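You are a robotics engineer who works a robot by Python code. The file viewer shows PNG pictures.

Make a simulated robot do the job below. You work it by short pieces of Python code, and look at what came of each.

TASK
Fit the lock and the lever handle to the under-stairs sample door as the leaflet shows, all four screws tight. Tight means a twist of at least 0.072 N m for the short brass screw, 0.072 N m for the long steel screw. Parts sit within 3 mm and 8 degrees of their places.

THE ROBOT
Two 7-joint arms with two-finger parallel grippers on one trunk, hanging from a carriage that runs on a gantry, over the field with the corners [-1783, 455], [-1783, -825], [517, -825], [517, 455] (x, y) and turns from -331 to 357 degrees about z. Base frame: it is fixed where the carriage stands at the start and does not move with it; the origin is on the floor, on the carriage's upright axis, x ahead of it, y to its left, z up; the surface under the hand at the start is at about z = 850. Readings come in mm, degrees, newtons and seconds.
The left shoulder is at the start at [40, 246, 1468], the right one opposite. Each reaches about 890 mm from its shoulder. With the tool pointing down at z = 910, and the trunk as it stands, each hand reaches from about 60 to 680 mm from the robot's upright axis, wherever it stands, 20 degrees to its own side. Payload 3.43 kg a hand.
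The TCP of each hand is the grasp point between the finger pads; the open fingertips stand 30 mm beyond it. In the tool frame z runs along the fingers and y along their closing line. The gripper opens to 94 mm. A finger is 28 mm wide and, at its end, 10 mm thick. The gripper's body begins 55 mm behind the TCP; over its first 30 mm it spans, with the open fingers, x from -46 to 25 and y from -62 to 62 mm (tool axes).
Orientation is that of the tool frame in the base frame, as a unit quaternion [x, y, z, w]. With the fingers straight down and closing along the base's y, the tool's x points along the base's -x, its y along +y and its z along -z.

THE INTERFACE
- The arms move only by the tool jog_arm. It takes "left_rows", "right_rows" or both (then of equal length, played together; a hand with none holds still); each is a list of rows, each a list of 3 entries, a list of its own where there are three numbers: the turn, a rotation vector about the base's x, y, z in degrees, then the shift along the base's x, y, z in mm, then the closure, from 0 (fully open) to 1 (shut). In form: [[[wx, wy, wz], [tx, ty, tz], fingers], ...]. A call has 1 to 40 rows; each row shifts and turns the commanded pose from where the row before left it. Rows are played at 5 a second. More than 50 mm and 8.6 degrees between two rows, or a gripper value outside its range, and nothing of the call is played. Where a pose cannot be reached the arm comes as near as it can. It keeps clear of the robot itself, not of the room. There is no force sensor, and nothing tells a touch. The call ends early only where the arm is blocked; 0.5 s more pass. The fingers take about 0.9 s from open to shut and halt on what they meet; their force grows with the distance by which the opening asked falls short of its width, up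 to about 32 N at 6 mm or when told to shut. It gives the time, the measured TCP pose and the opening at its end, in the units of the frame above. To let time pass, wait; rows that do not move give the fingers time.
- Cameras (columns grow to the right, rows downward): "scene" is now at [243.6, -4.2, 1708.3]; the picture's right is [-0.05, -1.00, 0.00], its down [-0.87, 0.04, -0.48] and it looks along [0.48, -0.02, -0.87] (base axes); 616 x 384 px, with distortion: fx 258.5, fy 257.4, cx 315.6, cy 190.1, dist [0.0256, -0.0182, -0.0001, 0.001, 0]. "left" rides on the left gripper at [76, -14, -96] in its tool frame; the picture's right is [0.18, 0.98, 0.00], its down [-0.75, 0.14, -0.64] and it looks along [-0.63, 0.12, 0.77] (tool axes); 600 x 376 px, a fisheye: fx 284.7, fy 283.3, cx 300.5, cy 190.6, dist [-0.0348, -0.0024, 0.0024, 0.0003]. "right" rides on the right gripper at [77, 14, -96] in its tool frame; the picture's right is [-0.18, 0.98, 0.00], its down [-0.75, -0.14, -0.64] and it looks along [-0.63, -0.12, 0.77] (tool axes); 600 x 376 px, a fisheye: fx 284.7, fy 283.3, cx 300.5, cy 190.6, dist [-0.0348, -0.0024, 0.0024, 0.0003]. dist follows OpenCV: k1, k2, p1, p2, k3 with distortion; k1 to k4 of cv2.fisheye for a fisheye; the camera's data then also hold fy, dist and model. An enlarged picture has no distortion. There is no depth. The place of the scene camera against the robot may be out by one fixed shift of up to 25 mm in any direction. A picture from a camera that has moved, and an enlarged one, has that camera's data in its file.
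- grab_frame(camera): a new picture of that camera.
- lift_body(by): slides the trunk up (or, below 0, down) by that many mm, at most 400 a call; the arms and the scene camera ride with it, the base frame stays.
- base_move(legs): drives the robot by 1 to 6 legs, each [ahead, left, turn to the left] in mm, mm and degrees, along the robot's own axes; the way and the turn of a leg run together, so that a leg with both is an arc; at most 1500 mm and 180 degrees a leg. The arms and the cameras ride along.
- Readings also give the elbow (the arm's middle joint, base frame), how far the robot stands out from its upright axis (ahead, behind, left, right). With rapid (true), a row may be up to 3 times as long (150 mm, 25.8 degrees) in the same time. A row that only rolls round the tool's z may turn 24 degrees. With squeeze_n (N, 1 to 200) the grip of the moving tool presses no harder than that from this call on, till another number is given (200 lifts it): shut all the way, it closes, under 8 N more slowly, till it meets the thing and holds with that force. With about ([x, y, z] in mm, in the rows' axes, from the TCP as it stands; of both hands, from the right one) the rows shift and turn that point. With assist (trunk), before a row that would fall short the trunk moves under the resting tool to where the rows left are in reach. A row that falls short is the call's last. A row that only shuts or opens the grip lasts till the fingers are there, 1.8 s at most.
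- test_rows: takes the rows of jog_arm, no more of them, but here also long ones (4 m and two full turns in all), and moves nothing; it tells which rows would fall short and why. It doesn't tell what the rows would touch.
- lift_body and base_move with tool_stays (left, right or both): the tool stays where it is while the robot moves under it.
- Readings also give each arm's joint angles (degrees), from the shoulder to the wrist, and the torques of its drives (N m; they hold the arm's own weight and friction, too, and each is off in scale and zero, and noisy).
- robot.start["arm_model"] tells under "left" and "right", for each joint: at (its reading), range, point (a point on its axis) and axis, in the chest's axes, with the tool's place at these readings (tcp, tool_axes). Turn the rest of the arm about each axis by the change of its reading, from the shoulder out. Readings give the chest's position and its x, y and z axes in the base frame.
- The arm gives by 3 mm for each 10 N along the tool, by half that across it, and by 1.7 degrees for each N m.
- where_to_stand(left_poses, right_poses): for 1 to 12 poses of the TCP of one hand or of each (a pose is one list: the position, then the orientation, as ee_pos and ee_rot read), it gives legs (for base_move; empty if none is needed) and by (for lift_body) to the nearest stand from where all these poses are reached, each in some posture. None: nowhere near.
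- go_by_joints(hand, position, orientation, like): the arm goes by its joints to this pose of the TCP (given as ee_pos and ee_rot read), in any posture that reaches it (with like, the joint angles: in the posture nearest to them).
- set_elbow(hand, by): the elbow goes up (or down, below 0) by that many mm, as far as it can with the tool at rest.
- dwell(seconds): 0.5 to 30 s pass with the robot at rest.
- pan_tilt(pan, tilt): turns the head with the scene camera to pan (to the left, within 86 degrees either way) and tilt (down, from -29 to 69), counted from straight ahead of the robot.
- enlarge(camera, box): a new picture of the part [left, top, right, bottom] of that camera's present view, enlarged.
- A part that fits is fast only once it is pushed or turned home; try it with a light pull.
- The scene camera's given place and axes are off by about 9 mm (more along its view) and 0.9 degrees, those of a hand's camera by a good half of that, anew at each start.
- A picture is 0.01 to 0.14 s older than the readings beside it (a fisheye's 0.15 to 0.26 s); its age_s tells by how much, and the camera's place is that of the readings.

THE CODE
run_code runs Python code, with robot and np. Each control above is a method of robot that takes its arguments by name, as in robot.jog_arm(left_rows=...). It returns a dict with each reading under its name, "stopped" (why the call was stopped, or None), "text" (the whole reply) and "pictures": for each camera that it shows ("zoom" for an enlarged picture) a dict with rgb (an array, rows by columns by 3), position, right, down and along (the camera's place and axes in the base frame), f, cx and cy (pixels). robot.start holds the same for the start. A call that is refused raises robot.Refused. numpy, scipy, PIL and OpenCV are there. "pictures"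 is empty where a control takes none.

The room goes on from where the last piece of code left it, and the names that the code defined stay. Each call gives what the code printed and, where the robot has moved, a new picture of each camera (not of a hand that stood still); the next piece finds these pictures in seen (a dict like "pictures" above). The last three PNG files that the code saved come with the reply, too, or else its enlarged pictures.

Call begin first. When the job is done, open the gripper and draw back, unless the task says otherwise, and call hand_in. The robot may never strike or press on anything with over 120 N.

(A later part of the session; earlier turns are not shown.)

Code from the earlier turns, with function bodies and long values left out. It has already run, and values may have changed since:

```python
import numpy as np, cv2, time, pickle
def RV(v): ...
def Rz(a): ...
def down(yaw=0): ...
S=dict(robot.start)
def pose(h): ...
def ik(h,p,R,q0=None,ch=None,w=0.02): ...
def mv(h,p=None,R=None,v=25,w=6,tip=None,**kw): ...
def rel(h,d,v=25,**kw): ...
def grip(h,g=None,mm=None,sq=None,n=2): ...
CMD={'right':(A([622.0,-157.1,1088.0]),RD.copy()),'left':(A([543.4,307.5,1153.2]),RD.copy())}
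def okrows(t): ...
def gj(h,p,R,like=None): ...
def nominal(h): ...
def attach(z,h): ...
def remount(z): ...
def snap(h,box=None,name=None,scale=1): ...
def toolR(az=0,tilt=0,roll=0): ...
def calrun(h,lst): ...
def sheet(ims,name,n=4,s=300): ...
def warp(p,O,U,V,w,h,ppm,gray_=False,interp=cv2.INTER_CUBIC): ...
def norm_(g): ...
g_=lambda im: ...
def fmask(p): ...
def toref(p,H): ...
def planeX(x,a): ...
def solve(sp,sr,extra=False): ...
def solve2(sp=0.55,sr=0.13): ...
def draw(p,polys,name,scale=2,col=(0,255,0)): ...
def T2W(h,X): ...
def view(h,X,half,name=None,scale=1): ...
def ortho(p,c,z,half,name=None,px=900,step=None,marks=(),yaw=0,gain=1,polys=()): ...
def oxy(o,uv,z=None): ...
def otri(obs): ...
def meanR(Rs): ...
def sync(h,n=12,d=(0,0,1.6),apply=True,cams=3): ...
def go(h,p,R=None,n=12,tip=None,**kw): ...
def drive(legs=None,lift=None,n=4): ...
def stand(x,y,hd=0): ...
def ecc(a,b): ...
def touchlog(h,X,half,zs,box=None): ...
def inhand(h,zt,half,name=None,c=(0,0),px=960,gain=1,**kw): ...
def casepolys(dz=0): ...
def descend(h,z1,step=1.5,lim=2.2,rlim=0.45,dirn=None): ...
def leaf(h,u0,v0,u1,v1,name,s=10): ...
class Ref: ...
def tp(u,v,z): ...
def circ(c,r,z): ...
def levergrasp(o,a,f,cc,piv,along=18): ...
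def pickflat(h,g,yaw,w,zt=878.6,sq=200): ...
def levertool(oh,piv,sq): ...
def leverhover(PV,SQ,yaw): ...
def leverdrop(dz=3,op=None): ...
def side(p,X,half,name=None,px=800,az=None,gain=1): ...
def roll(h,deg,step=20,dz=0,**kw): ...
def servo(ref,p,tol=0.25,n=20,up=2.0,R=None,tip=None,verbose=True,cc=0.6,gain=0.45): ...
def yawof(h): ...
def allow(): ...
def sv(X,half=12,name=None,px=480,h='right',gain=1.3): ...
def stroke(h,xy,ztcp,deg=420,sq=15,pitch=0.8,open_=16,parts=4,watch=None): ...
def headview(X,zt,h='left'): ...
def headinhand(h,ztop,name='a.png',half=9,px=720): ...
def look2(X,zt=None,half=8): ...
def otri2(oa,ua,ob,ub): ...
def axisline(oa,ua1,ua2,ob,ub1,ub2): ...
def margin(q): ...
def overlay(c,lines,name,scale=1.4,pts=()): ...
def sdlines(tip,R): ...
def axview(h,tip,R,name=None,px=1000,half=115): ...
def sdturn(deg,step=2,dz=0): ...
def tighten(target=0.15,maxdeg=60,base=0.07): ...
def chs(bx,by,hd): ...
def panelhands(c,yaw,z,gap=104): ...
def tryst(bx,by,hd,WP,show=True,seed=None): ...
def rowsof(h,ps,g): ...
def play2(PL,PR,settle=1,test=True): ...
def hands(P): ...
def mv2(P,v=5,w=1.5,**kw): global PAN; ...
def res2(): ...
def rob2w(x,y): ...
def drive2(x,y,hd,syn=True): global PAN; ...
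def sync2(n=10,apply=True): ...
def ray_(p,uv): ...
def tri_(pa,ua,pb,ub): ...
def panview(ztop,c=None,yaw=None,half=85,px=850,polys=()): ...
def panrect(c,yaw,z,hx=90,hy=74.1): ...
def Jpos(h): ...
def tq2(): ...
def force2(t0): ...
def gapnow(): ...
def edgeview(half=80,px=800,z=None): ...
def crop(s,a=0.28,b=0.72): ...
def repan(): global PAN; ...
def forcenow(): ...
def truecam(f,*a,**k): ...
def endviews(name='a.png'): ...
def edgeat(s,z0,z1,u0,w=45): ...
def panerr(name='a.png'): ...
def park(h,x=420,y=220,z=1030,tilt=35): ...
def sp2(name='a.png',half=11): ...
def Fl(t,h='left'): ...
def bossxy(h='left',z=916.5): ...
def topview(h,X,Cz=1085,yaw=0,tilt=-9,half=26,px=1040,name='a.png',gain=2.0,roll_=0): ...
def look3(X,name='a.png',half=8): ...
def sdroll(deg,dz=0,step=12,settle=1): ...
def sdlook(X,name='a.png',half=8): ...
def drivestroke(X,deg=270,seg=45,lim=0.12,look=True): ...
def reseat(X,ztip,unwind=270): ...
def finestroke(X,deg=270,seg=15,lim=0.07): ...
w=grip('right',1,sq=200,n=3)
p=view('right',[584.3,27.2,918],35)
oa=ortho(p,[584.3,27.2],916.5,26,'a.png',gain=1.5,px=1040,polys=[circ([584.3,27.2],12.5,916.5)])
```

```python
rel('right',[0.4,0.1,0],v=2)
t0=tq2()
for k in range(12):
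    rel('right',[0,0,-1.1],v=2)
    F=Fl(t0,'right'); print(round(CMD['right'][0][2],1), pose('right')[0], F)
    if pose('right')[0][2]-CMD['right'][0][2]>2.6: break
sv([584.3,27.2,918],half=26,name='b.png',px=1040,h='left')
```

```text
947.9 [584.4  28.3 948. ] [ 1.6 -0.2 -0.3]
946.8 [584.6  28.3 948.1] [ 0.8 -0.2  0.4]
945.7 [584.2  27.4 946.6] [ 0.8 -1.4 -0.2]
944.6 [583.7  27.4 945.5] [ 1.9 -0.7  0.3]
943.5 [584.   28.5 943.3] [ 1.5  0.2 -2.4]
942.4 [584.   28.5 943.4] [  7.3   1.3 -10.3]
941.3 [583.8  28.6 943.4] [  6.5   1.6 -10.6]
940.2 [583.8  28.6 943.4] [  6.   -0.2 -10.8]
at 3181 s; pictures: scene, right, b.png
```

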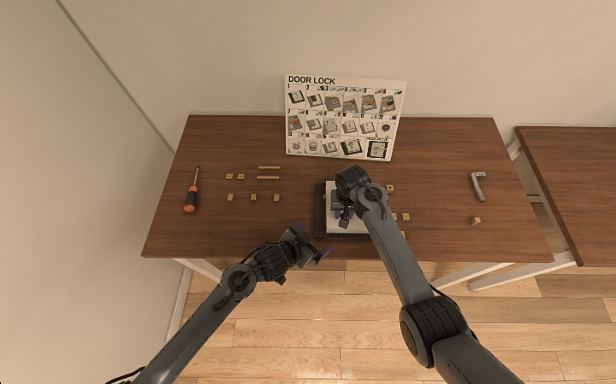

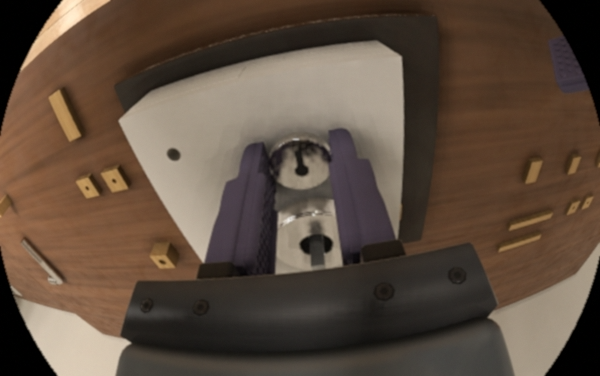

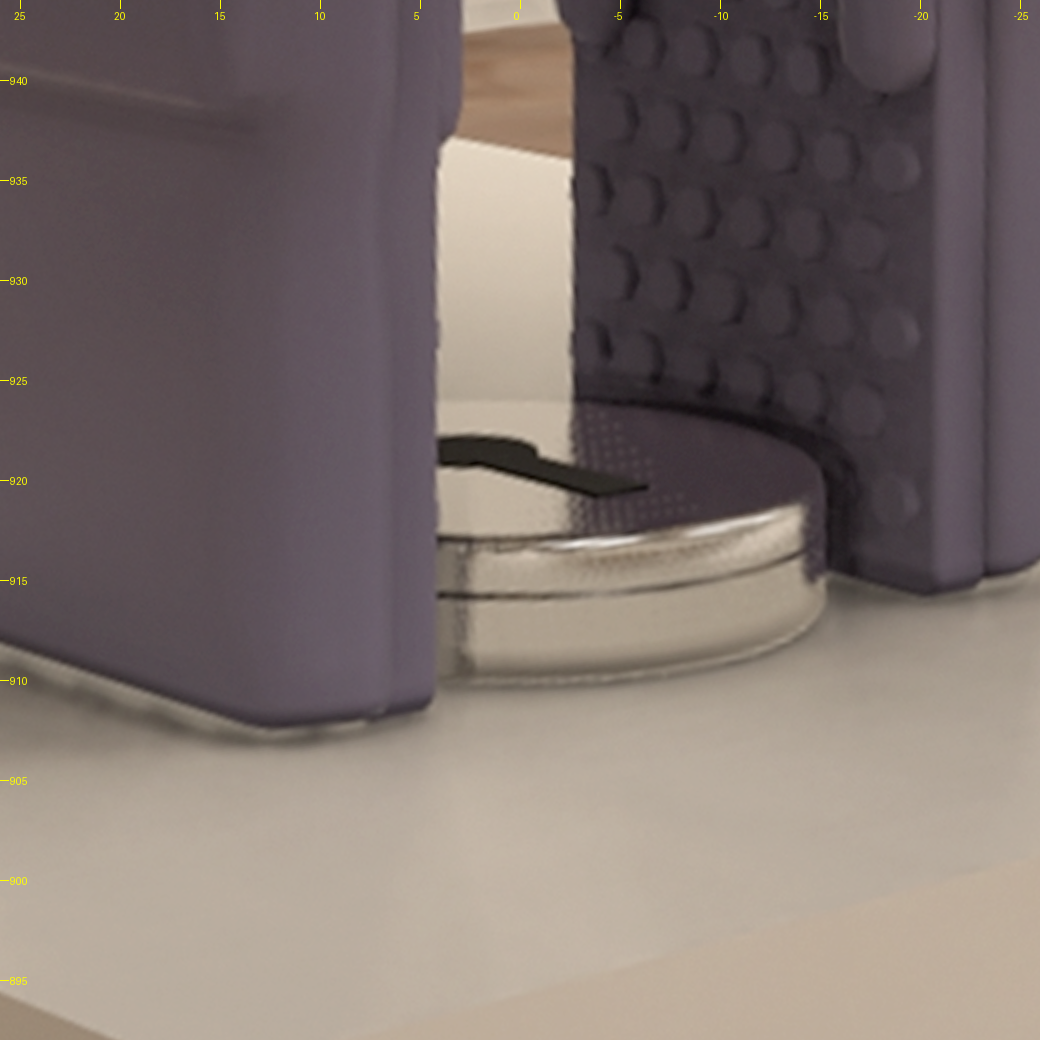

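```python
xy=CMD['right'][0][:2].copy()
for z in [938.5,937,941,943.4,944.6,945.8]:
    mv('right',[xy[0],xy[1],z],v=2)
    F=Fl(t0,'right'); print(round(CMD['right'][0][2],1), pose('right')[0], F)
sv([584.3,27.2,918],half=26,name='c.png',px=780,h='left')
for z in [944,942,939.5,937.5,942.6]:
    mv('right',[xy[0],xy[1],z],v=2)
    F=Fl(t0,'right'); print(round(CMD['right'][0][2],1), pose('right')[0], F)
grip('right',mm=35,n=3); grip('right',mm=46,n=2)
rel('right',[0,0,10],v=4); rel('right',[0,0,25],v=12)
sv([584.3,27.2,918],half=26,name='b.png',px=1040,h='left')
p=view('right',[600,27.2,918],60)
oa=ortho(p,[610,27.2],920,55,'a.png',gain=1.5,px=1040,polys=[circ([584.3,27.2],15.5,920)])
```

```text
OFF right (array([-0.6,  1.6,  4.8]), array([-0.23,  0.11, -0.17]))
938.5 [583.8  28.7 943.3] [  8.6   1.7 -16.2]
OFF right (array([-0.5,  1.5,  6.2]), array([ 0.  , -0.  , -0.17]))
937.0 [583.9  28.6 943.2] [ 11.6   1.6 -21.5]
941.0 [583.9  28.6 943.2] [  7.6   0.4 -11.9]
943.4 [583.5  28.8 943.4] [ 3.3  0.1 -4.1]
944.6 [583.8  27.5 943.5] [-1.  -0.7  2.9]
945.8 [583.8  27.5 944. ] [1.1 0.  3.9]
944.0 [584.   27.5 943.5] [ 1.9 -0.8  1.7]
942.0 [584.1  27.4 943.5] [ 5.4 -0.6 -6.8]
939.5 [584.1  27.5 943.4] [  6.3   0.9 -10. ]
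OFF right (array([-0.2,  0.4,  5.9]), array([-0.11, -0.  , -0.29]))
937.5 [584.2  27.5 943.4] [  9.    1.9 -15.9]
942.6 [584.2  27.5 943.4] [ 5.4  0.8 -6. ]
at 3191 s; pictures: scene, right, c.png, b.png, a.png
```

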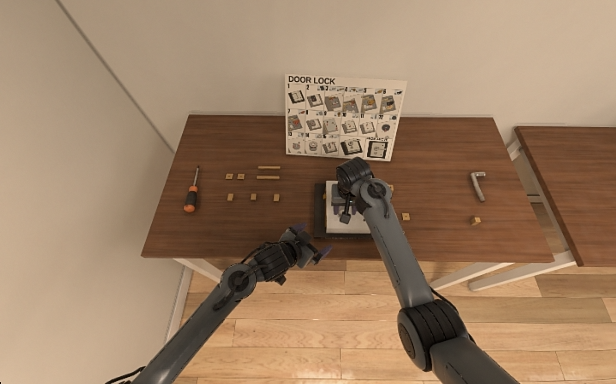

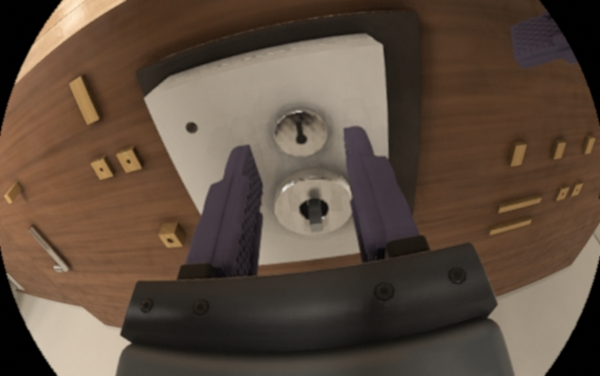

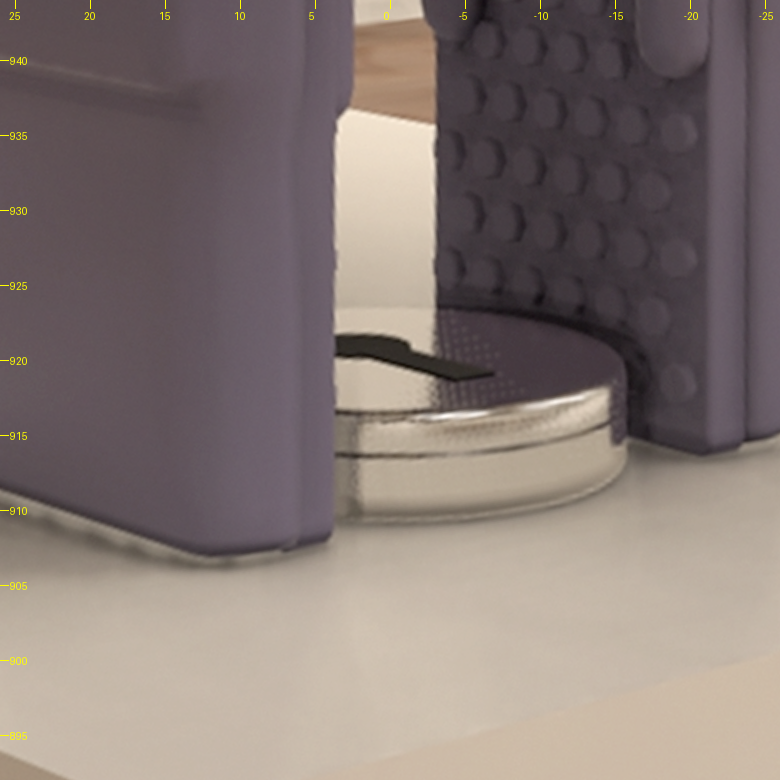

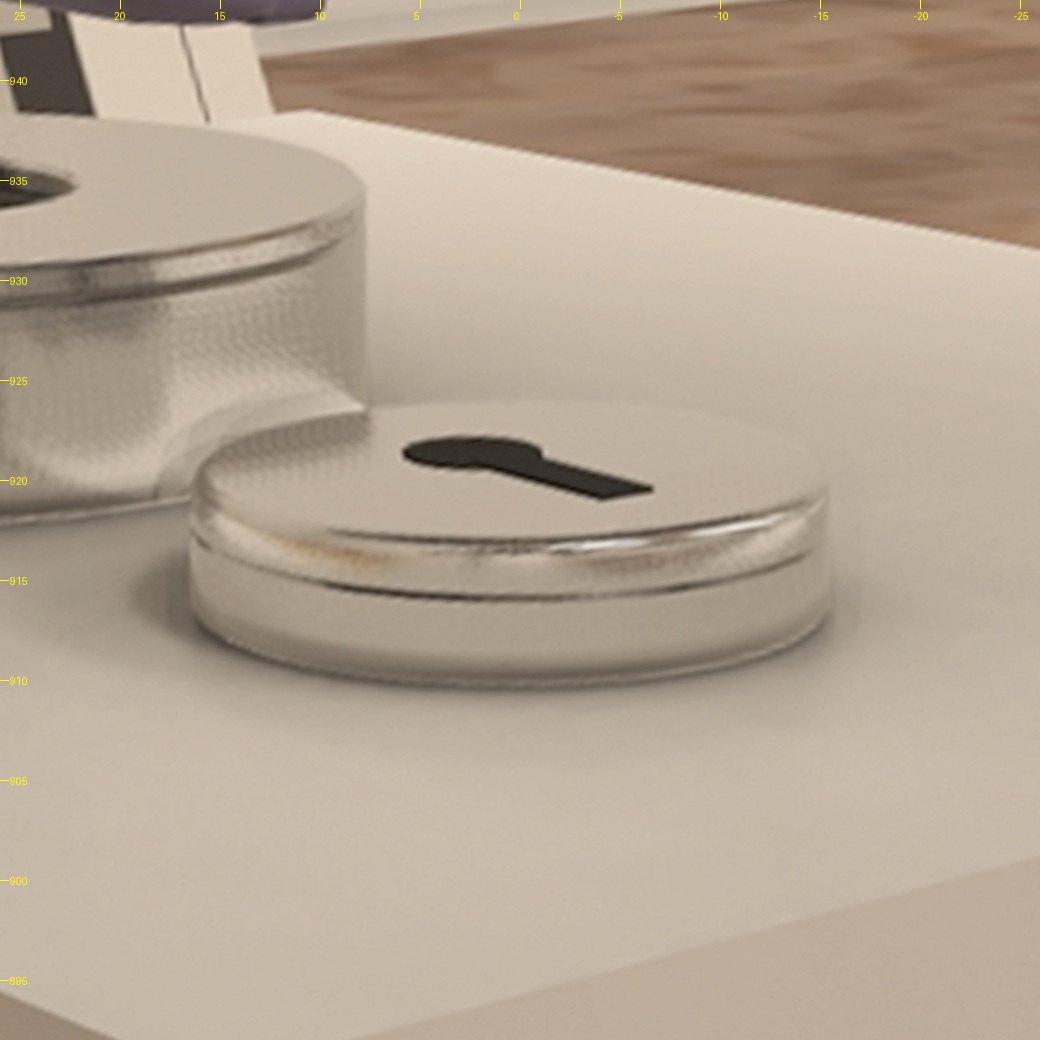

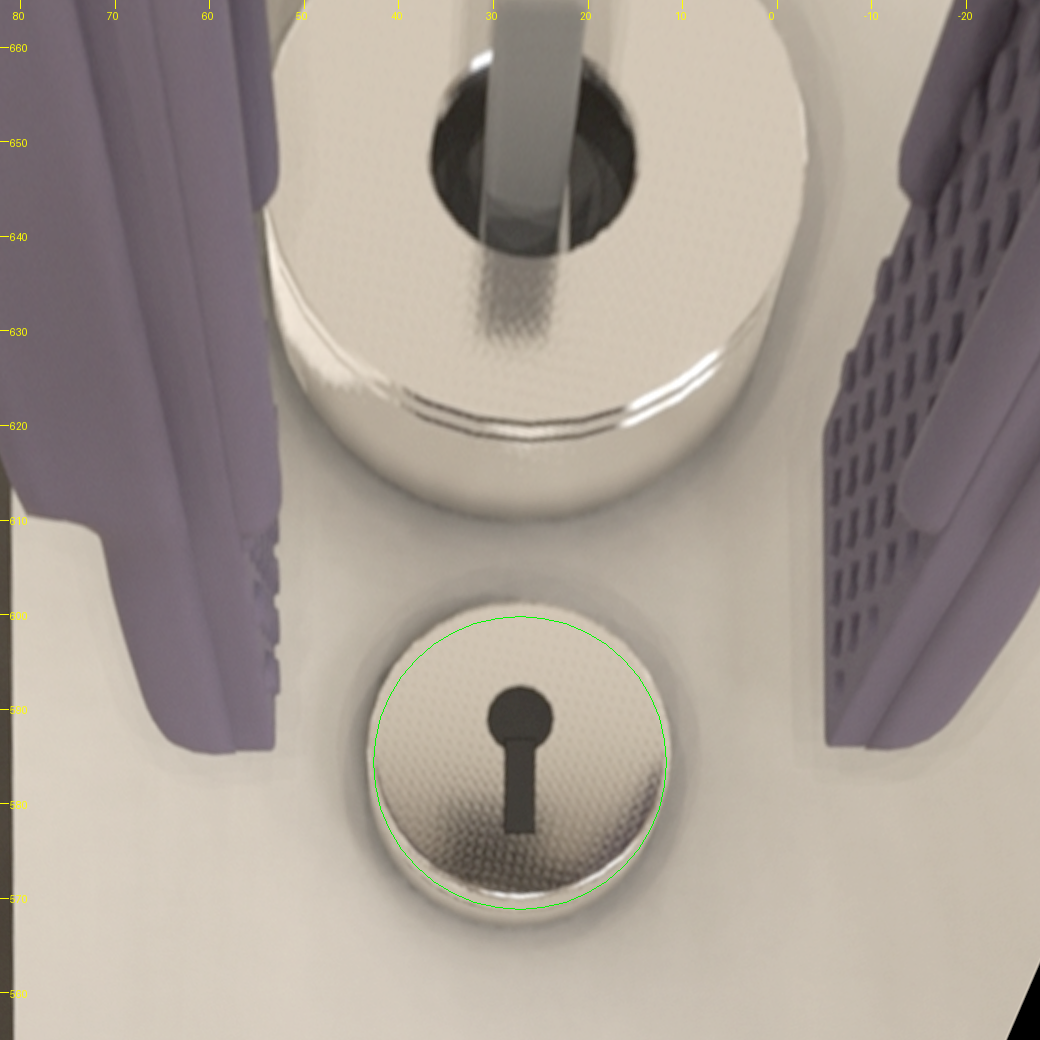

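```python
mv('right',[540,-100,1010],toolR(0,15,0),v=20)
mv('left',[480,250,1040],toolR(-10,40,0),v=20)
stand(200,-270)
grip('right',mm=60,n=2)
go('right',[760,-490,975],down(0),v=20)
p=view('right',[720,-490,858],100)
oa=ortho(p,[720,-490],858,90,'a.png',gain=1.6,px=1080)
print(pose('left')[0])
```

```text
drive None [200.7, -268.8, 0.9] [201.5, -273.2, 1466.2] []
[ 663.  -131.2 1042.1]
at 3214 s; pictures: scene, right, left, a.png
```

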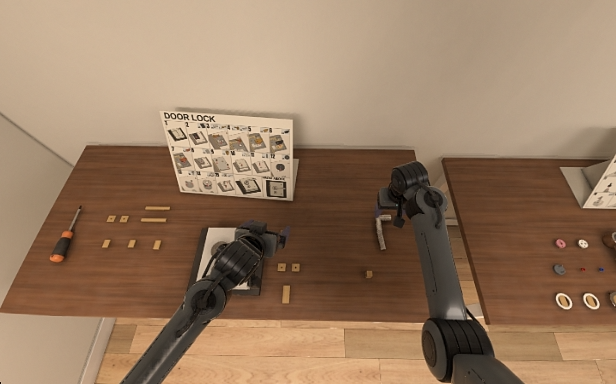

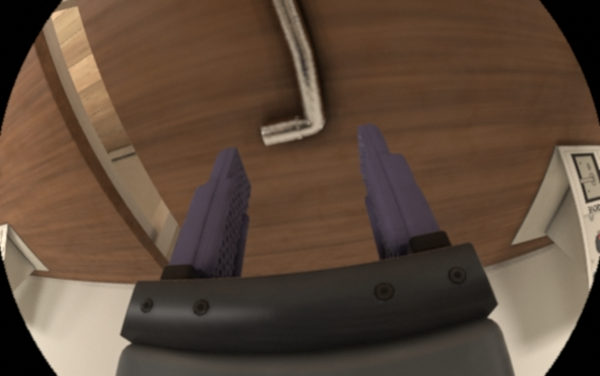

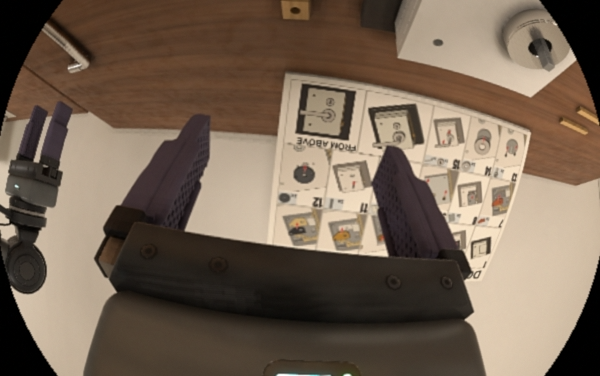

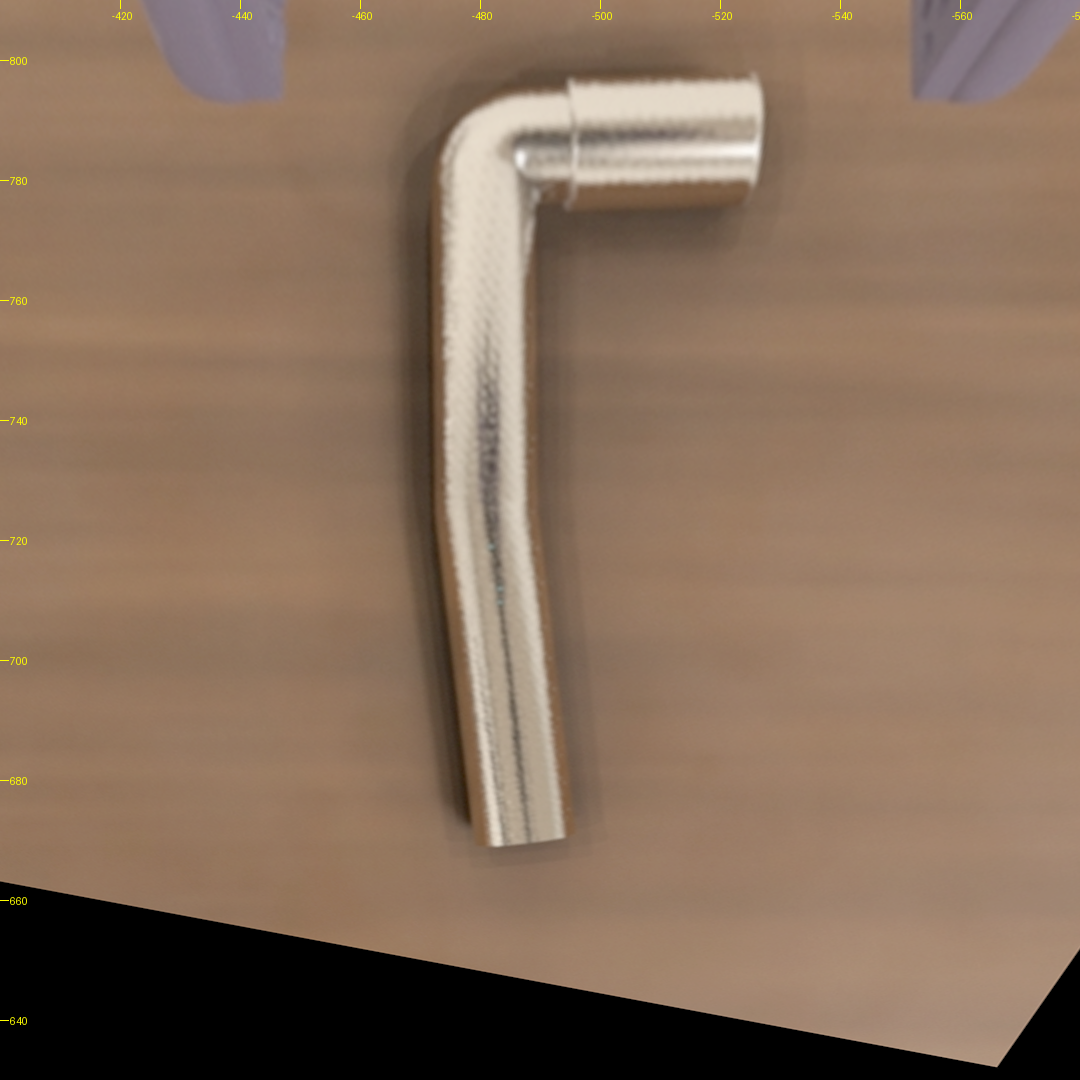

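```python
def Rx(a): return RV([a,0,0]) if True else None
print(RV([90,0,0]).round(2) if hasattr(RV([90,0,0]),'round') else RV([90,0,0]))
print(S['robot x, y, heading'], S['left_joint angles'], S['right_joint angles'])
for h in ['left','right']:
    print(h,[j['range'] for j in robot.start['arm_model'][h]['joints']] if 'joints' in robot.start['arm_model'][h] else robot.start['arm_model'][h].keys())
print(ik('left',[660,-250,1010],down(-90)))
```

```text
[[ 1.  0.  0.]
 [ 0.  0. -1.]
 [ 0.  1.  0.]]
[200.9, -269.2, 0.9] [-3.1, 23.5, -29.6, 116.3, -2.2, -65.0, 30.3] [22.6, -1.0, 2.4, 72.1, -22.3, -95.3, 21.3]
left dict_keys(['at', 'range', 'point', 'axis', 'slides', 'tcp', 'tool_axes'])
right dict_keys(['at', 'range', 'point', 'axis', 'slides', 'tcp', 'tool_axes'])
(array([  12.87,  -12.28,  -16.77,   86.13,  -32.82, -104.35,  -39.64]), np.float64(0.013377015446057737))
at 3214 s; pictures: none, as the robot has not moved
```

```python
print(robot.start['arm_model']['left']['range']); print(robot.start['arm_model']['right']['range'])
def unit(v): v=np.array(v,float); return v/np.linalg.norm(v)
# handle frame: columns b (bar), n (neck), w=b x n ; origin at corner
Hb=unit([-1,-0.015,0]); Hn=unit([0.015,-1,0]); H0=np.c_[Hb,Hn,np.cross(Hb,Hn)]; Hp0=np.array([785.5,-480.5,859.5])
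PRp=np.array([705,-483.4,881.]); PRR=down(5.8)
RinH=(H0.T@(PRp-Hp0), H0.T@PRR)
# left: tool z = n, tool x = -b (camera away from bar)
LR=np.c_[[-1,0,0],[0,0,1],[0,1,0]].astype(float); LR[:,1]=np.cross(LR[:,2],LR[:,0])
LinH=(np.array([6,12-29.,0]),LR)
def HO(P,az,tl):
    # az: azimuth of right tool, tl: tilt of right tool
    R=Rz(az-90)@RV([tl,0,0])@np.c_[[-1,0,0],[0,-1,0],[0,0,1]]
    return (P+R@RinH[0],R@RinH[1]),(P+R@LinH[0],R@LinH[1]),R
from scipy.spatial.transform import Rotation as Rot, Slerp
def pathik(h,poses,q0,n=8):
    q=np.array(q0,float); out=[]
    for (p0,R0),(p1,R1) in zip(poses[:-1],poses[1:]):
        sl=Slerp([0,1],Rot.from_matrix([R0,R1]))
        for t in np.linspace(0,1,n+1)[1:]:
            q,e=ik(h,p0+(p1-p0)*t,sl(t).as_matrix(),q0=q)
        out.append((q.round(0),round(float(e),2)))
    return out
bx,by=200.9,-269.2
for az,tl,off in [(80,70,(560,30)),(65,70,(540,30)),(90,70,(560,30)),(70,60,(540,60))]:
    P=np.array([bx+off[0],by+off[1],990.])
    r,l,R=HO(P,az,tl)
    print(az,tl,'R',r[0].round(),pathik('right',[pose('right'),r],S['right_joint angles'])[-1])
    l0=pose('left'); 
    print('   L',l[0].round(),pathik('left',[l0,(l[0],down(-100)),l],S['left_joint angles'])[-1], pathik('left',[l0,(l[0],down(90)),l],S['left_joint angles'])[-1])
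```

```text
[[-66.0, 170.0], [-23.0, 147.0], [-147.0, 147.0], [2.0, 144.0], [-84.0, 84.0], [-115.0, 115.0], [-172.0, 172.0]]
[[-66.0, 170.0], [-23.0, 147.0], [-147.0, 147.0], [2.0, 144.0], [-84.0, 84.0], [-115.0, 115.0], [-172.0, 172.0]]
80 70 R [ 678. -246.  996.] (array([ 15., -11.,  16.,  63., -82., -34.,  66.]), 0.0)
   L [ 756. -232. 1006.] (array([ 45.,  -1., -19.,  43., -83., -57., -95.]), 0.0) (array([ 33., -22.,  -2.,  57.,  57., -93., 126.]), 0.01)
65 70 R [ 659. -224.  996.] (array([  0., -22.,  18.,  80., -68., -36.,  61.]), 0.0)
   L [ 738. -231. 1006.] (array([  40.,  -13.,   15.,   43.,  -83.,  -92., -124.]), 0.0) (array([  33.,  -19.,   -9.,   56.,   62., -100.,  111.]), 0.0)
90 70 R [ 680. -260.  996.] (array([ 36., -22.,  77.,  37., -83., -92.,  31.]), 20.76)
   L [ 755. -233. 1006.] (array([ 41.,   0., -19.,  50., -81., -58., -85.]), 0.0) (array([ 28., -22.,  -2.,  65.,  46., -92., 145.]), 0.03)
70 60 R [ 659. -200.  999.] (array([  2., -22.,  11.,  82., -65., -48.,  64.]), 0.0)
   L [ 738. -199. 1005.] (array([  41.,  -16.,   38.,   43.,  -83., -101., -133.]), 0.0) (array([  34.,  -18.,    3.,   56.,   61., -105.,  107.]), 0.0)
at 3214 s; pictures: none, as the robot has not moved
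```

```python
res=[]
for az in [55,70]:
  for tl in [55,70]:
    for off in [(470,0),(470,90),(520,90),(420,40)]:
        P=np.array([bx+off[0],by+off[1],975.])
        r,l,R=HO(P,az,tl)
        a=pathik('right',[pose('right'),r],S['right_joint angles'],n=5)[-1]
        l0=pose('left')
        b=pathik('left',[l0,(l[0],down(-100)),l],S['left_joint angles'],n=4)[-1]; c=pathik('left',[l0,(l[0],down(80)),l],S['left_joint angles'],n=4)[-1]
        print(az,tl,off,'R',a[0],a[1],'| L-',b[0],b[1],'| L+',c[0],c[1])
```

```text
55 55 (470, 0) R [-19. -22.   3. 102. -46. -46.  60.] 0.0 | L- [  38.  -22.   42.   40.  -83. -109. -144.] 10.58 | L+ [  26.  -20.   -6.   61.   56. -111.  104.] 0.0
55 55 (470, 90) R [-19. -22. -13.  95. -25. -42.  52.] 0.0 | L- [  33.  -22.   47.   55.  -65. -114. -171.] 25.28 | L+ [  20.  -21.   17.   75.    4. -114.  136.] 0.45
55 55 (520, 90) R [-10. -22. -10.  88. -26. -43.  55.] 0.0 | L- [  45.  -10.   44.   30.  -79. -107. -152.] 0.01 | L+ [  35.  -14.    4.   51.   51. -111.   99.] 0.0
55 55 (420, 40) R [-29. -22.  -7. 105. -35. -43.  53.] 0.0 | L- [  34.  -22.   48.   43.  -83. -114. -151.] 50.18 | L+ [  10.  -22.    4.   84.   17. -114.  131.] 1.03
55 70 (470, 0) R [-18. -22.  11.  93. -58. -27.  59.] 0.0 | L- [  29.  -22.   19.   54.  -83. -103. -136.] 13.82 | L+ [  22.  -16.  -22.   69.   60. -107.  112.] 0.0
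55 70 (470, 90) R [-18. -22.  -5.  88. -40. -24.  54.] 0.0 | L- [  21.  -22.   24.   73.  -57. -110. -171.] 17.37 | L+ [  19.   -7.  -19.   77.   57. -113.  108.] 0.0
55 70 (520, 90) R [ -9. -22.  -2.  81. -40. -25.  55.] 0.0 | L- [  37.  -17.   34.   50.  -83. -110. -147.] 0.01 | L+ [  28.  -11.  -11.   63.   55. -107.  105.] 0.0
55 70 (420, 40) R [-27. -22.   2.  97. -50. -24.  54.] 0.0 | L- [   7.  -22.    6.   86.  -45. -105. -171.] 32.45 | L+ [  13.   -6.  -28.   85.   60. -114.  114.] 0.0
70 55 (470, 0) R [ -8. -22.  16.  95. -77. -52.  69.] 0.0 | L- [  31.  -22.   35.   50.  -83.  -97. -133.] 21.5 | L+ [  22.  -22.   -4.   68.   66. -107.  106.] 0.01
70 55 (470, 90) R [-11. -22.  -1.  92. -53. -50.  60.] 0.0 | L- [  36.  -22.   58.   53.  -83. -114. -148.] 28.67 | L+ [  18.  -15.    2.   76.   52. -114.  112.] 0.01
70 55 (520, 90) R [ -2. -22.   2.  84. -53. -50.  60.] 0.0 | L- [  40.  -18.   55.   46.  -83. -111. -144.] 0.01 | L+ [  31.  -16.    7.   59.   59. -109.  104.] 0.0
70 55 (420, 40) R [  -9.  -22.  -17.  110.   83. -110.  -59.] 104.87 | L- [  27.  -22.   39.   54.  -83. -100. -139.] 60.79 | L+ [  10.  -16.   -8.   85.   58. -114.  114.] 0.0
70 70 (470, 0) R [ -6. -19.  22.  86. -81. -35.  64.] 0.0 | L- [  24.  -22.   16.   63.  -83.  -99. -122.] 11.84 | L+ [  19.  -17.  -21.   73.   67. -103.  118.] 0.0
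70 70 (470, 90) R [ -9. -22.   8.  83. -65. -34.  57.] 0.0 | L- [  14.  -22.   17.   83.  -40. -105. -171.] 12.71 | L+ [  17.   -7.  -18.   80.   64. -110.  116.] 0.0
70 70 (520, 90) R [ -0. -22.  11.  74. -64. -35.  56.] 0.0 | L- [  33.  -19.   34.   58.  -83. -107. -135.] 0.01 | L+ [  26.  -13.   -9.   66.   62. -105.  111.] 0.0
70 70 (420, 40) R [-17. -19.  11.  93. -73. -31.  62.] 0.0 | L- [   2.  -22.    2.   93.  -30. -103. -171.] 17.66 | L+ [  11.   -7.  -27.   88.   67. -110.  122.] 0.0
at 3214 s; pictures: none, as the robot has not moved
```

```python
GinH=RinH; TinH=LinH   # giver / taker in handle frame
def HOm(P,az,tl):
    R=Rz(az-90)@RV([tl,0,0])@np.c_[[-1,0,0],[0,-1,0],[0,0,1]]
    return (P+R@GinH[0],R@GinH[1]),(P+R@TinH[0],R@TinH[1]),R
for az in [-60,-75]:
  for tl in [60,75]:
    for off in [(440,-40),(480,-40),(480,-100)]:
        P=np.array([bx+off[0],by+off[1],975.])
        g,t,R=HOm(P,az,tl)
        l0=pose('left')
        a=pathik('left',[l0,(g[0],down(-90)),(g[0],down(az-90)),g],S['left_joint angles'],n=4)[-1]
        b=pathik('left',[l0,(g[0],down(100)),(g[0],down(az-90)),g],S['left_joint angles'],n=4)[-1]
        c=pathik('right',[pose('right'),t],S['right_joint angles'],n=5)[-1]
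        print(az,tl,off,'L-',a[0],a[1],'| L+',b[0],b[1],'| R',c[0],c[1])
```

```text
-60 60 (440, -40) L- [  5.   2.  -6.  82. -54. -26. -86.] 0.0 | L+ [  18.  -22.    9.   85.   83. -114.  122.] 125.56 | R [  12.  -22.    3.   83.   15. -109.  -40.] 0.01
-60 60 (480, -40) L- [ 13.   5. -12.  74. -51. -22. -84.] 0.0 | L+ [ 78. -22. 146.  67.  64. -43.  55.] 13.15 | R [  19.  -22.    7.   74.   12. -106.  -39.] 0.03
-60 60 (480, -100) L- [ 16.   5. -24.  72. -41. -19. -80.] 0.0 | L+ [  21.  -22.    2.   83.   83. -114.  130.] 164.11 | R [  20.  -22.   22.   77.  -12. -110.  -27.] 0.02
-60 75 (440, -40) L- [  5.   2.  -4.  72. -56.  -6. -95.] 0.0 | L+ [ 67. -22. 139.  63.  82. -61.  40.] 0.04 | R [   9.  -21.    4.   87.  -34. -105.    6.] 0.0
-60 75 (480, -40) L- [ 13.   4.  -9.  64. -53.  -2. -92.] 0.0 | L+ [ 67. -22. 134.  56.  73. -62.  55.] 0.04 | R [  16.  -20.    5.   78.  -33. -103.    6.] 0.0
-60 75 (480, -100) L- [ 15.   4. -22.  64. -42.   1. -87.] 0.0 | L+ [ 68. -22. 146.  53.  64. -54.  55.] 8.44 | R [  16.  -19.   13.   82.  -35. -106.   -0.] 0.0
-75 60 (440, -40) L- [ 18.  -1.  -3.  65. -69. -27. -93.] 0.0 | L+ [ 77. -22. 145.  64.  72. -33.  45.] 0.05 | R [   9.  -22.   -0.   88.   33. -104.  -42.] 0.02
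-75 60 (480, -40) L- [ 26.   2.  -9.  53. -66. -21. -94.] 0.0 | L+ [ 73. -22. 135.  51.  70. -37.  59.] 0.07 | R [  17.  -22.    3.   78.   37. -103.  -47.] 0.05
-75 60 (480, -100) L- [ 28.  -1. -16.  51. -58. -19. -92.] 0.0 | L+ [ 73. -22. 146.  46.  62. -28.  61.] 7.14 | R [  16.  -22.   16.   83.   10. -106.  -32.] 0.03
-75 75 (440, -40) L- [  20.    0.   -0.   50.  -72.   -9. -104.] 0.01 | L+ [ 59. -22. 115.  43.  83. -66.  55.] 0.06 | R [   6.  -20.    1.   91.  -28. -101.   16.] 0.0
-75 75 (480, -40) L- [  32.    3.   -9.   34.  -69.    0. -106.] 0.02 | L+ [ 61. -10. 140.  28.  74. -40.  57.] 0.01 | R [  13.  -19.    3.   82.  -28. -100.   15.] 0.0
-75 75 (480, -100) L- [  33.   -2.  -15.   33.  -62.    3. -104.] 0.02 | L+ [ 61. -14. 146.  27.  67. -35.  60.] 0.01 | R [  13.  -19.   11.   86.  -30. -103.    9.] 0.0
at 3214 s; pictures: none, as the robot has not moved
```

```python
mv('right',[620,-500,1040],toolR(0,35,0),v=20)
mv('left',[630,-100,1040],toolR(0,30,0),v=20)
stand(210,-540)
grip('left',mm=36,n=2)
go('left',[760,-483,950],down(0),v=20)
p=view('left',[735,-490,858],100)
oa=ortho(p,[735,-490],859,75,'a.png',gain=1.6,px=1050)
go('left',[705,-483.4,915],down(5.8),v=15)
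p=view('left',[705,-483,858],60)
ob=ortho(p,[705,-483.4],858.5,45,'b.png',gain=1.6,px=900,yaw=5.8)
```

```text
drive None [205.6, -544.2, 0.2] [209.8, -544.2, 1467.0] []
at 3245 s; pictures: scene, right, left, a.png, b.png
```

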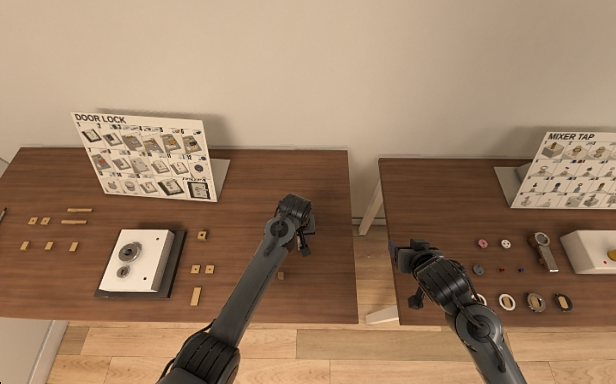

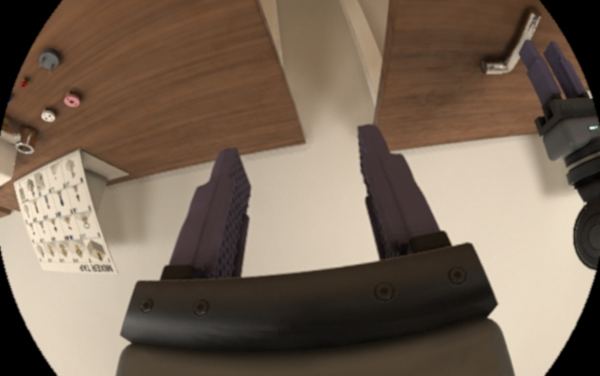

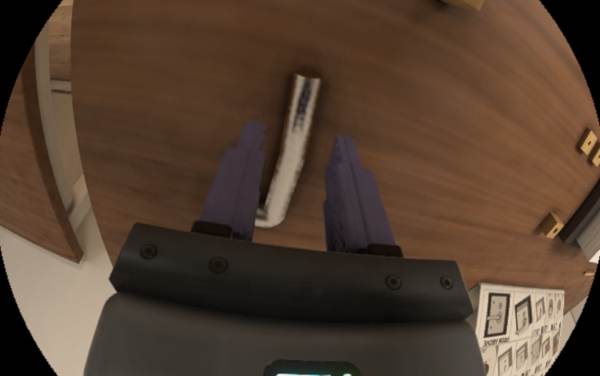

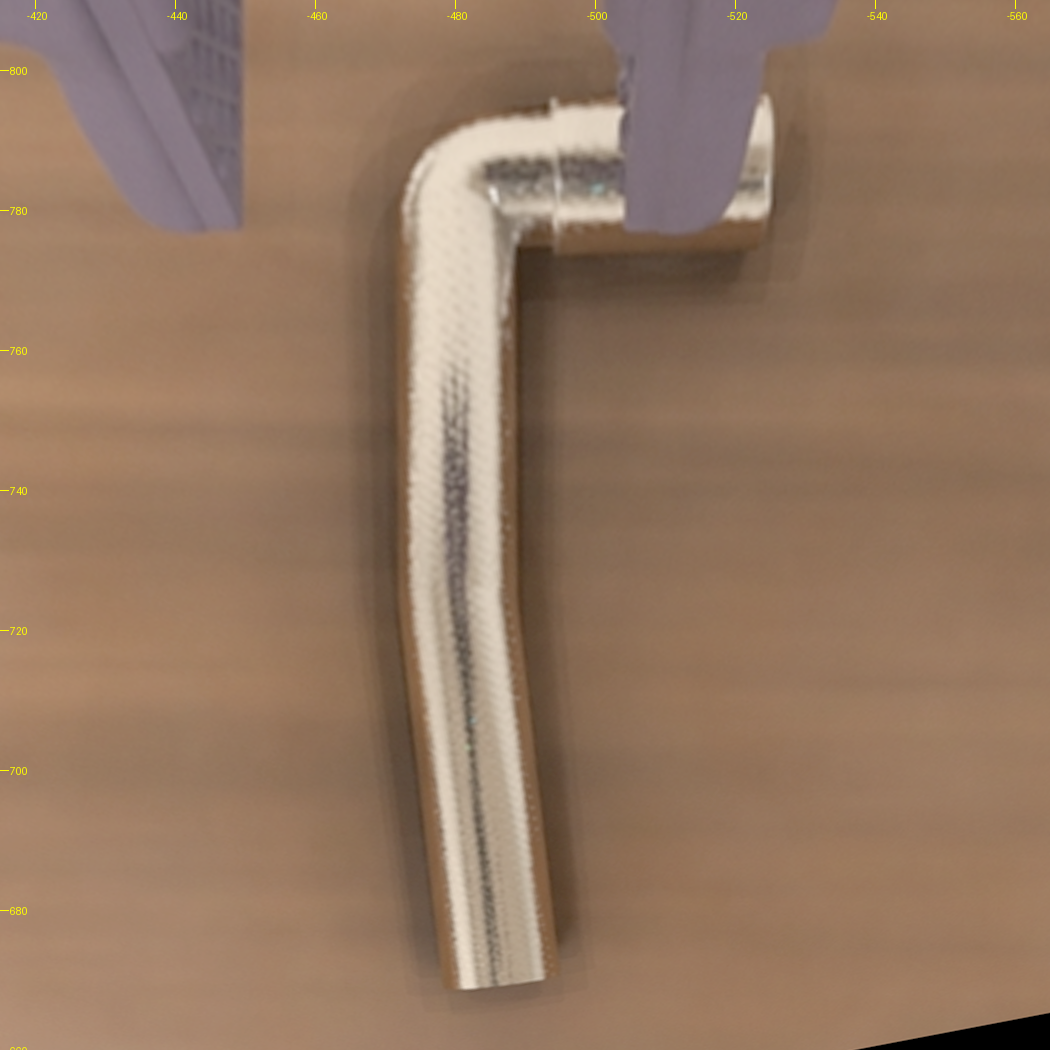

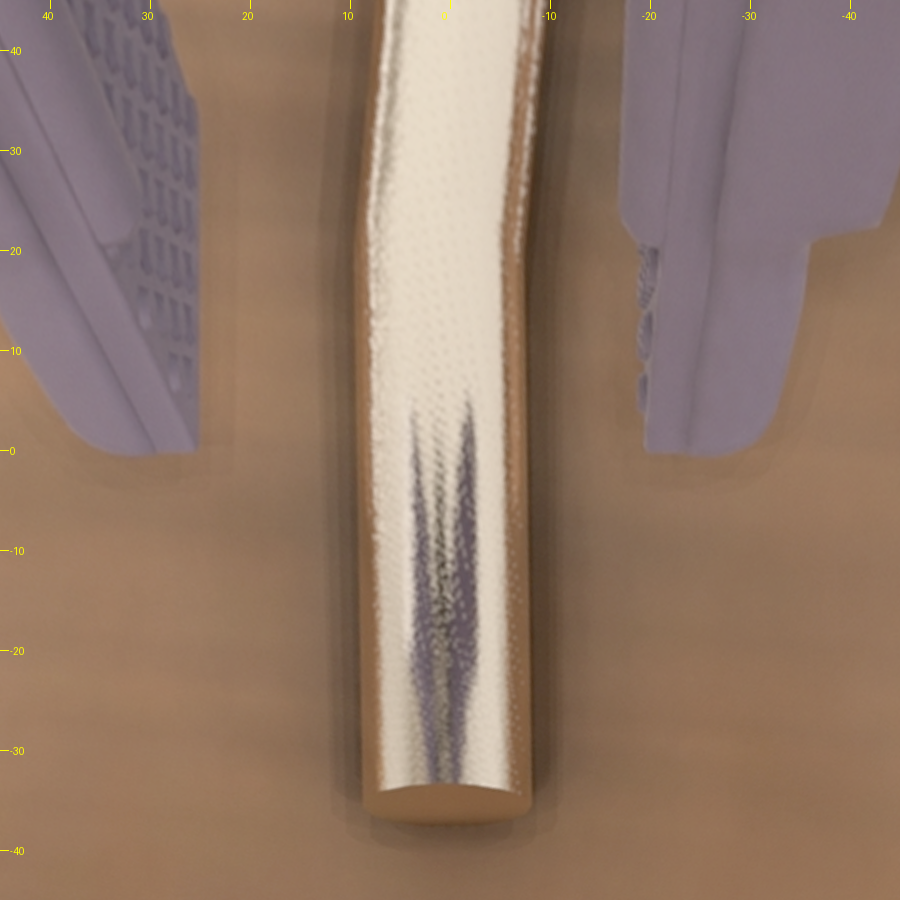

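```python
go('left',[707,-482.5,895],down(6.6),v=8)
go('left',[707,-482.5,880.5],down(6.6),v=5)
grip('left',1,sq=10,n=4); w=grip('left',1,sq=200,n=3); print(w)
sync('left'); PG=pose('left'); print(PG)
Hp0=np.array([784.5,-480.2,859.7]); Hb=unit([-1,-0.008,-0.01]); Hn=unit([0.008,-1,0]); H0=np.c_[Hb,Hn,np.cross(Hb,Hn)]
rel('left',[0,0,8],v=3); rel('left',[0,0,40],v=10)
go('right',[720,-640,960],toolR(70,45,0),v=20)
sync('left')
HinL=(PG[1].T@(Hp0-PG[0]), PG[1].T@H0)
def Hpose(h,HinT):
    p,R=pose(h); return p+R@HinT[0], R@HinT[1]
print(Hpose('left',HinL))
hp,hR=Hpose('left',HinL)
sv(hp+hR@[45,10,0],half=85,name='a.png',px=1020,h='right')
view('right',hp+hR@[0,45,0],20,'b.png')
```

```text
15.6
(array([ 705.9, -484.9,  882.4]), array([[-0.99, -0.11,  0.  ],
       [-0.11,  0.99,  0.  ],
       [-0.  ,  0.  , -1.  ]]))
(array([ 786.04, -477.8 ,  907.14]), array([[-1.  ,  0.01, -0.01],
       [-0.01, -1.  , -0.  ],
       [-0.01, -0.  ,  1.  ]]))
at 3292 s; pictures: scene, right, left, a.png, b.png
```

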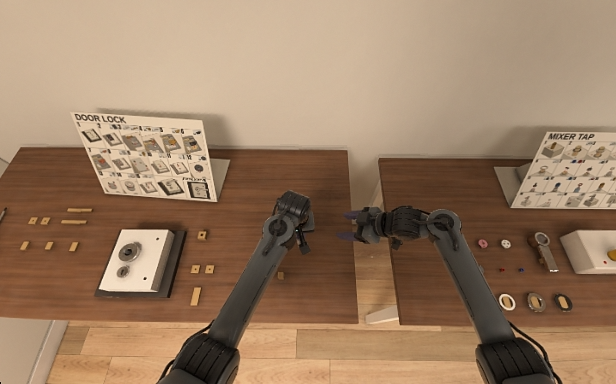

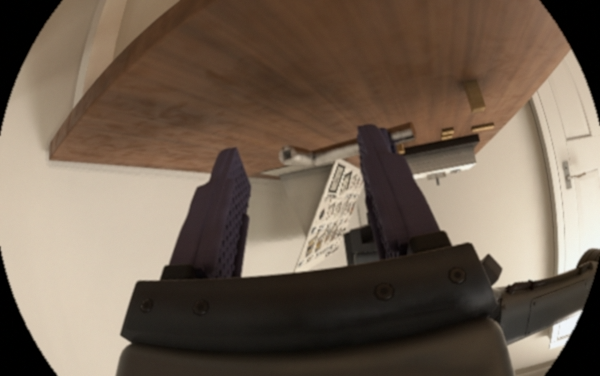

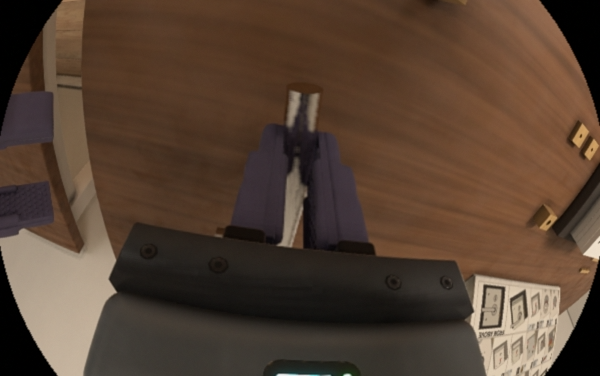

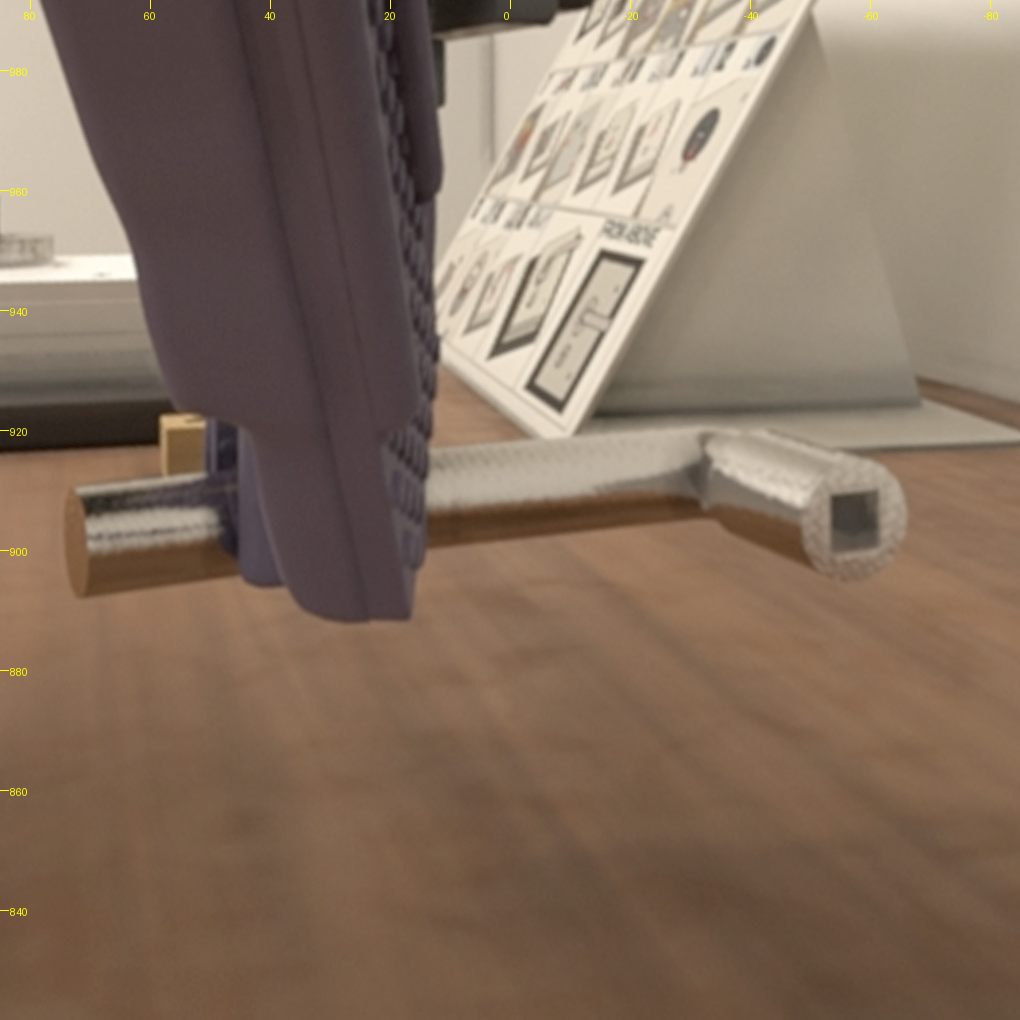

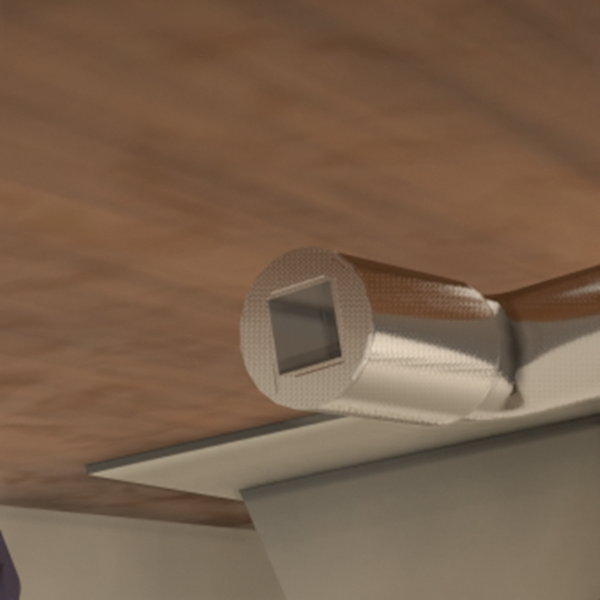

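```python
mv('right',[620,-780,1050],toolR(10,35,0),v=20)
mv('left',[707,-482.5,985],down(6.6),v=12)
stand(205,-300)
bx,by=S['robot x, y, heading'][:2]
GinH=(-HinL[1].T@HinL[0], HinL[1].T)
TinH=(np.array([6,12-29.,0]),LR)
g,t,HR=HOm(np.array([bx+490,by-50,975.]),-62,66)
print(g[0],t[0],pose('right')[0])
mv('left',g[0],down(-40),v=10,w=5); mv('left',g[0],down(-100),w=5); mv('left',g[0],down(-145),w=5)
go('left',g[0],g[1],w=4)
print(S['left_joint angles'], S['left_opening'])
print(Hpose('left',HinL))
```

```text
drive None [202.6, -299.4, 0.8] [206.1, -300.8, 1466.3] []
[ 752.38 -294.49  980.83] [ 702.54 -354.99  990.53] [ 618.  -537.1 1049.2]
[15.3, 5.7, -14.8, 67.7, -49.8, -11.3, -84.8] 15.6
(array([ 693.84, -351.33,  975.44]), array([[ 0.88, -0.19, -0.43],
       [ 0.47,  0.36,  0.81],
       [-0.  , -0.91,  0.41]]))
at 3324 s; pictures: scene, right, left
```

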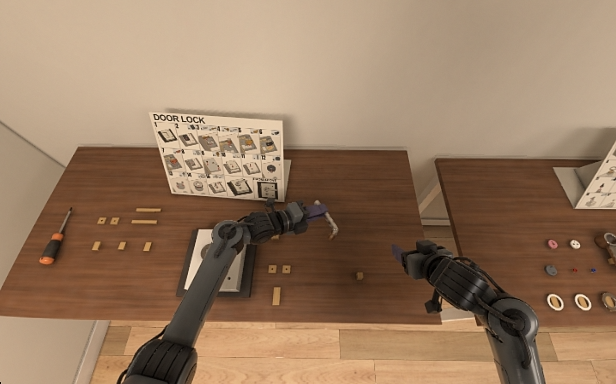

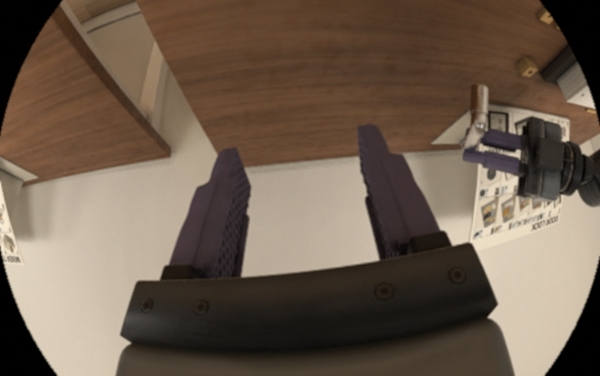

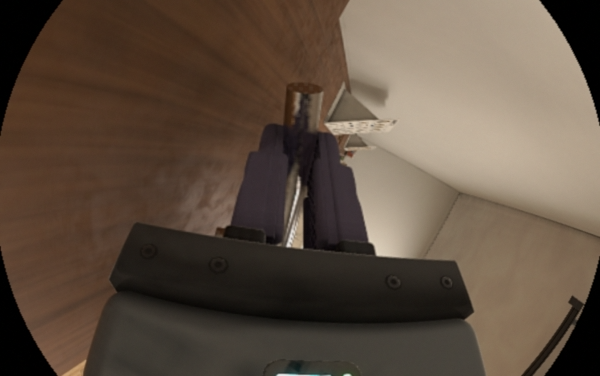

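```python
def hlines(hp,hR):
    th=np.linspace(0,2*np.pi,33)
    L=[np.c_[10*np.cos(th),np.full(33,45.),10*np.sin(th)],np.c_[10*np.cos(th),np.full(33,14.),10*np.sin(th)],
       np.c_[np.full(33,30.),8.5*np.cos(th),8.5*np.sin(th)],np.c_[np.full(33,58.),8.5*np.cos(th),8.5*np.sin(th)],np.c_[np.full(33,115.),5.8+8.5*np.cos(th),8.5*np.sin(th)],
       np.array([[0,45,0],[0,0,0],[58,0,0],[115,5.8,0.]])]
    return [hp+l@hR.T for l in L]
grip('right',mm=44,n=2)
go('right',[720,-470,1010],toolR(95,40,0),v=20)
sync('left'); hp,hR=Hpose('left',HinL)
c=view('right',hp+hR@[35,15,0],70); overlay(c,hlines(hp,hR),'a.png',scale=1.6)
t=(hp+hR@TinH[0],hR@TinH[1])
mv('right',t[0]-t[1][:,2]*70+[0,-40,0],t[1],v=15,w=6)
go('right',t[0]-t[1][:,2]*36,t[1],v=10)
c=view('right',hp+hR@[25,15,0],60); overlay(c,hlines(hp,hR),'b.png',scale=1.6)
print(S['right_joint angles'])
```

```text
[69.6, 23.0, -90.4, 70.2, -68.0, 8.4, 107.7]
at 3356 s; pictures: scene, right, a.png, b.png
```

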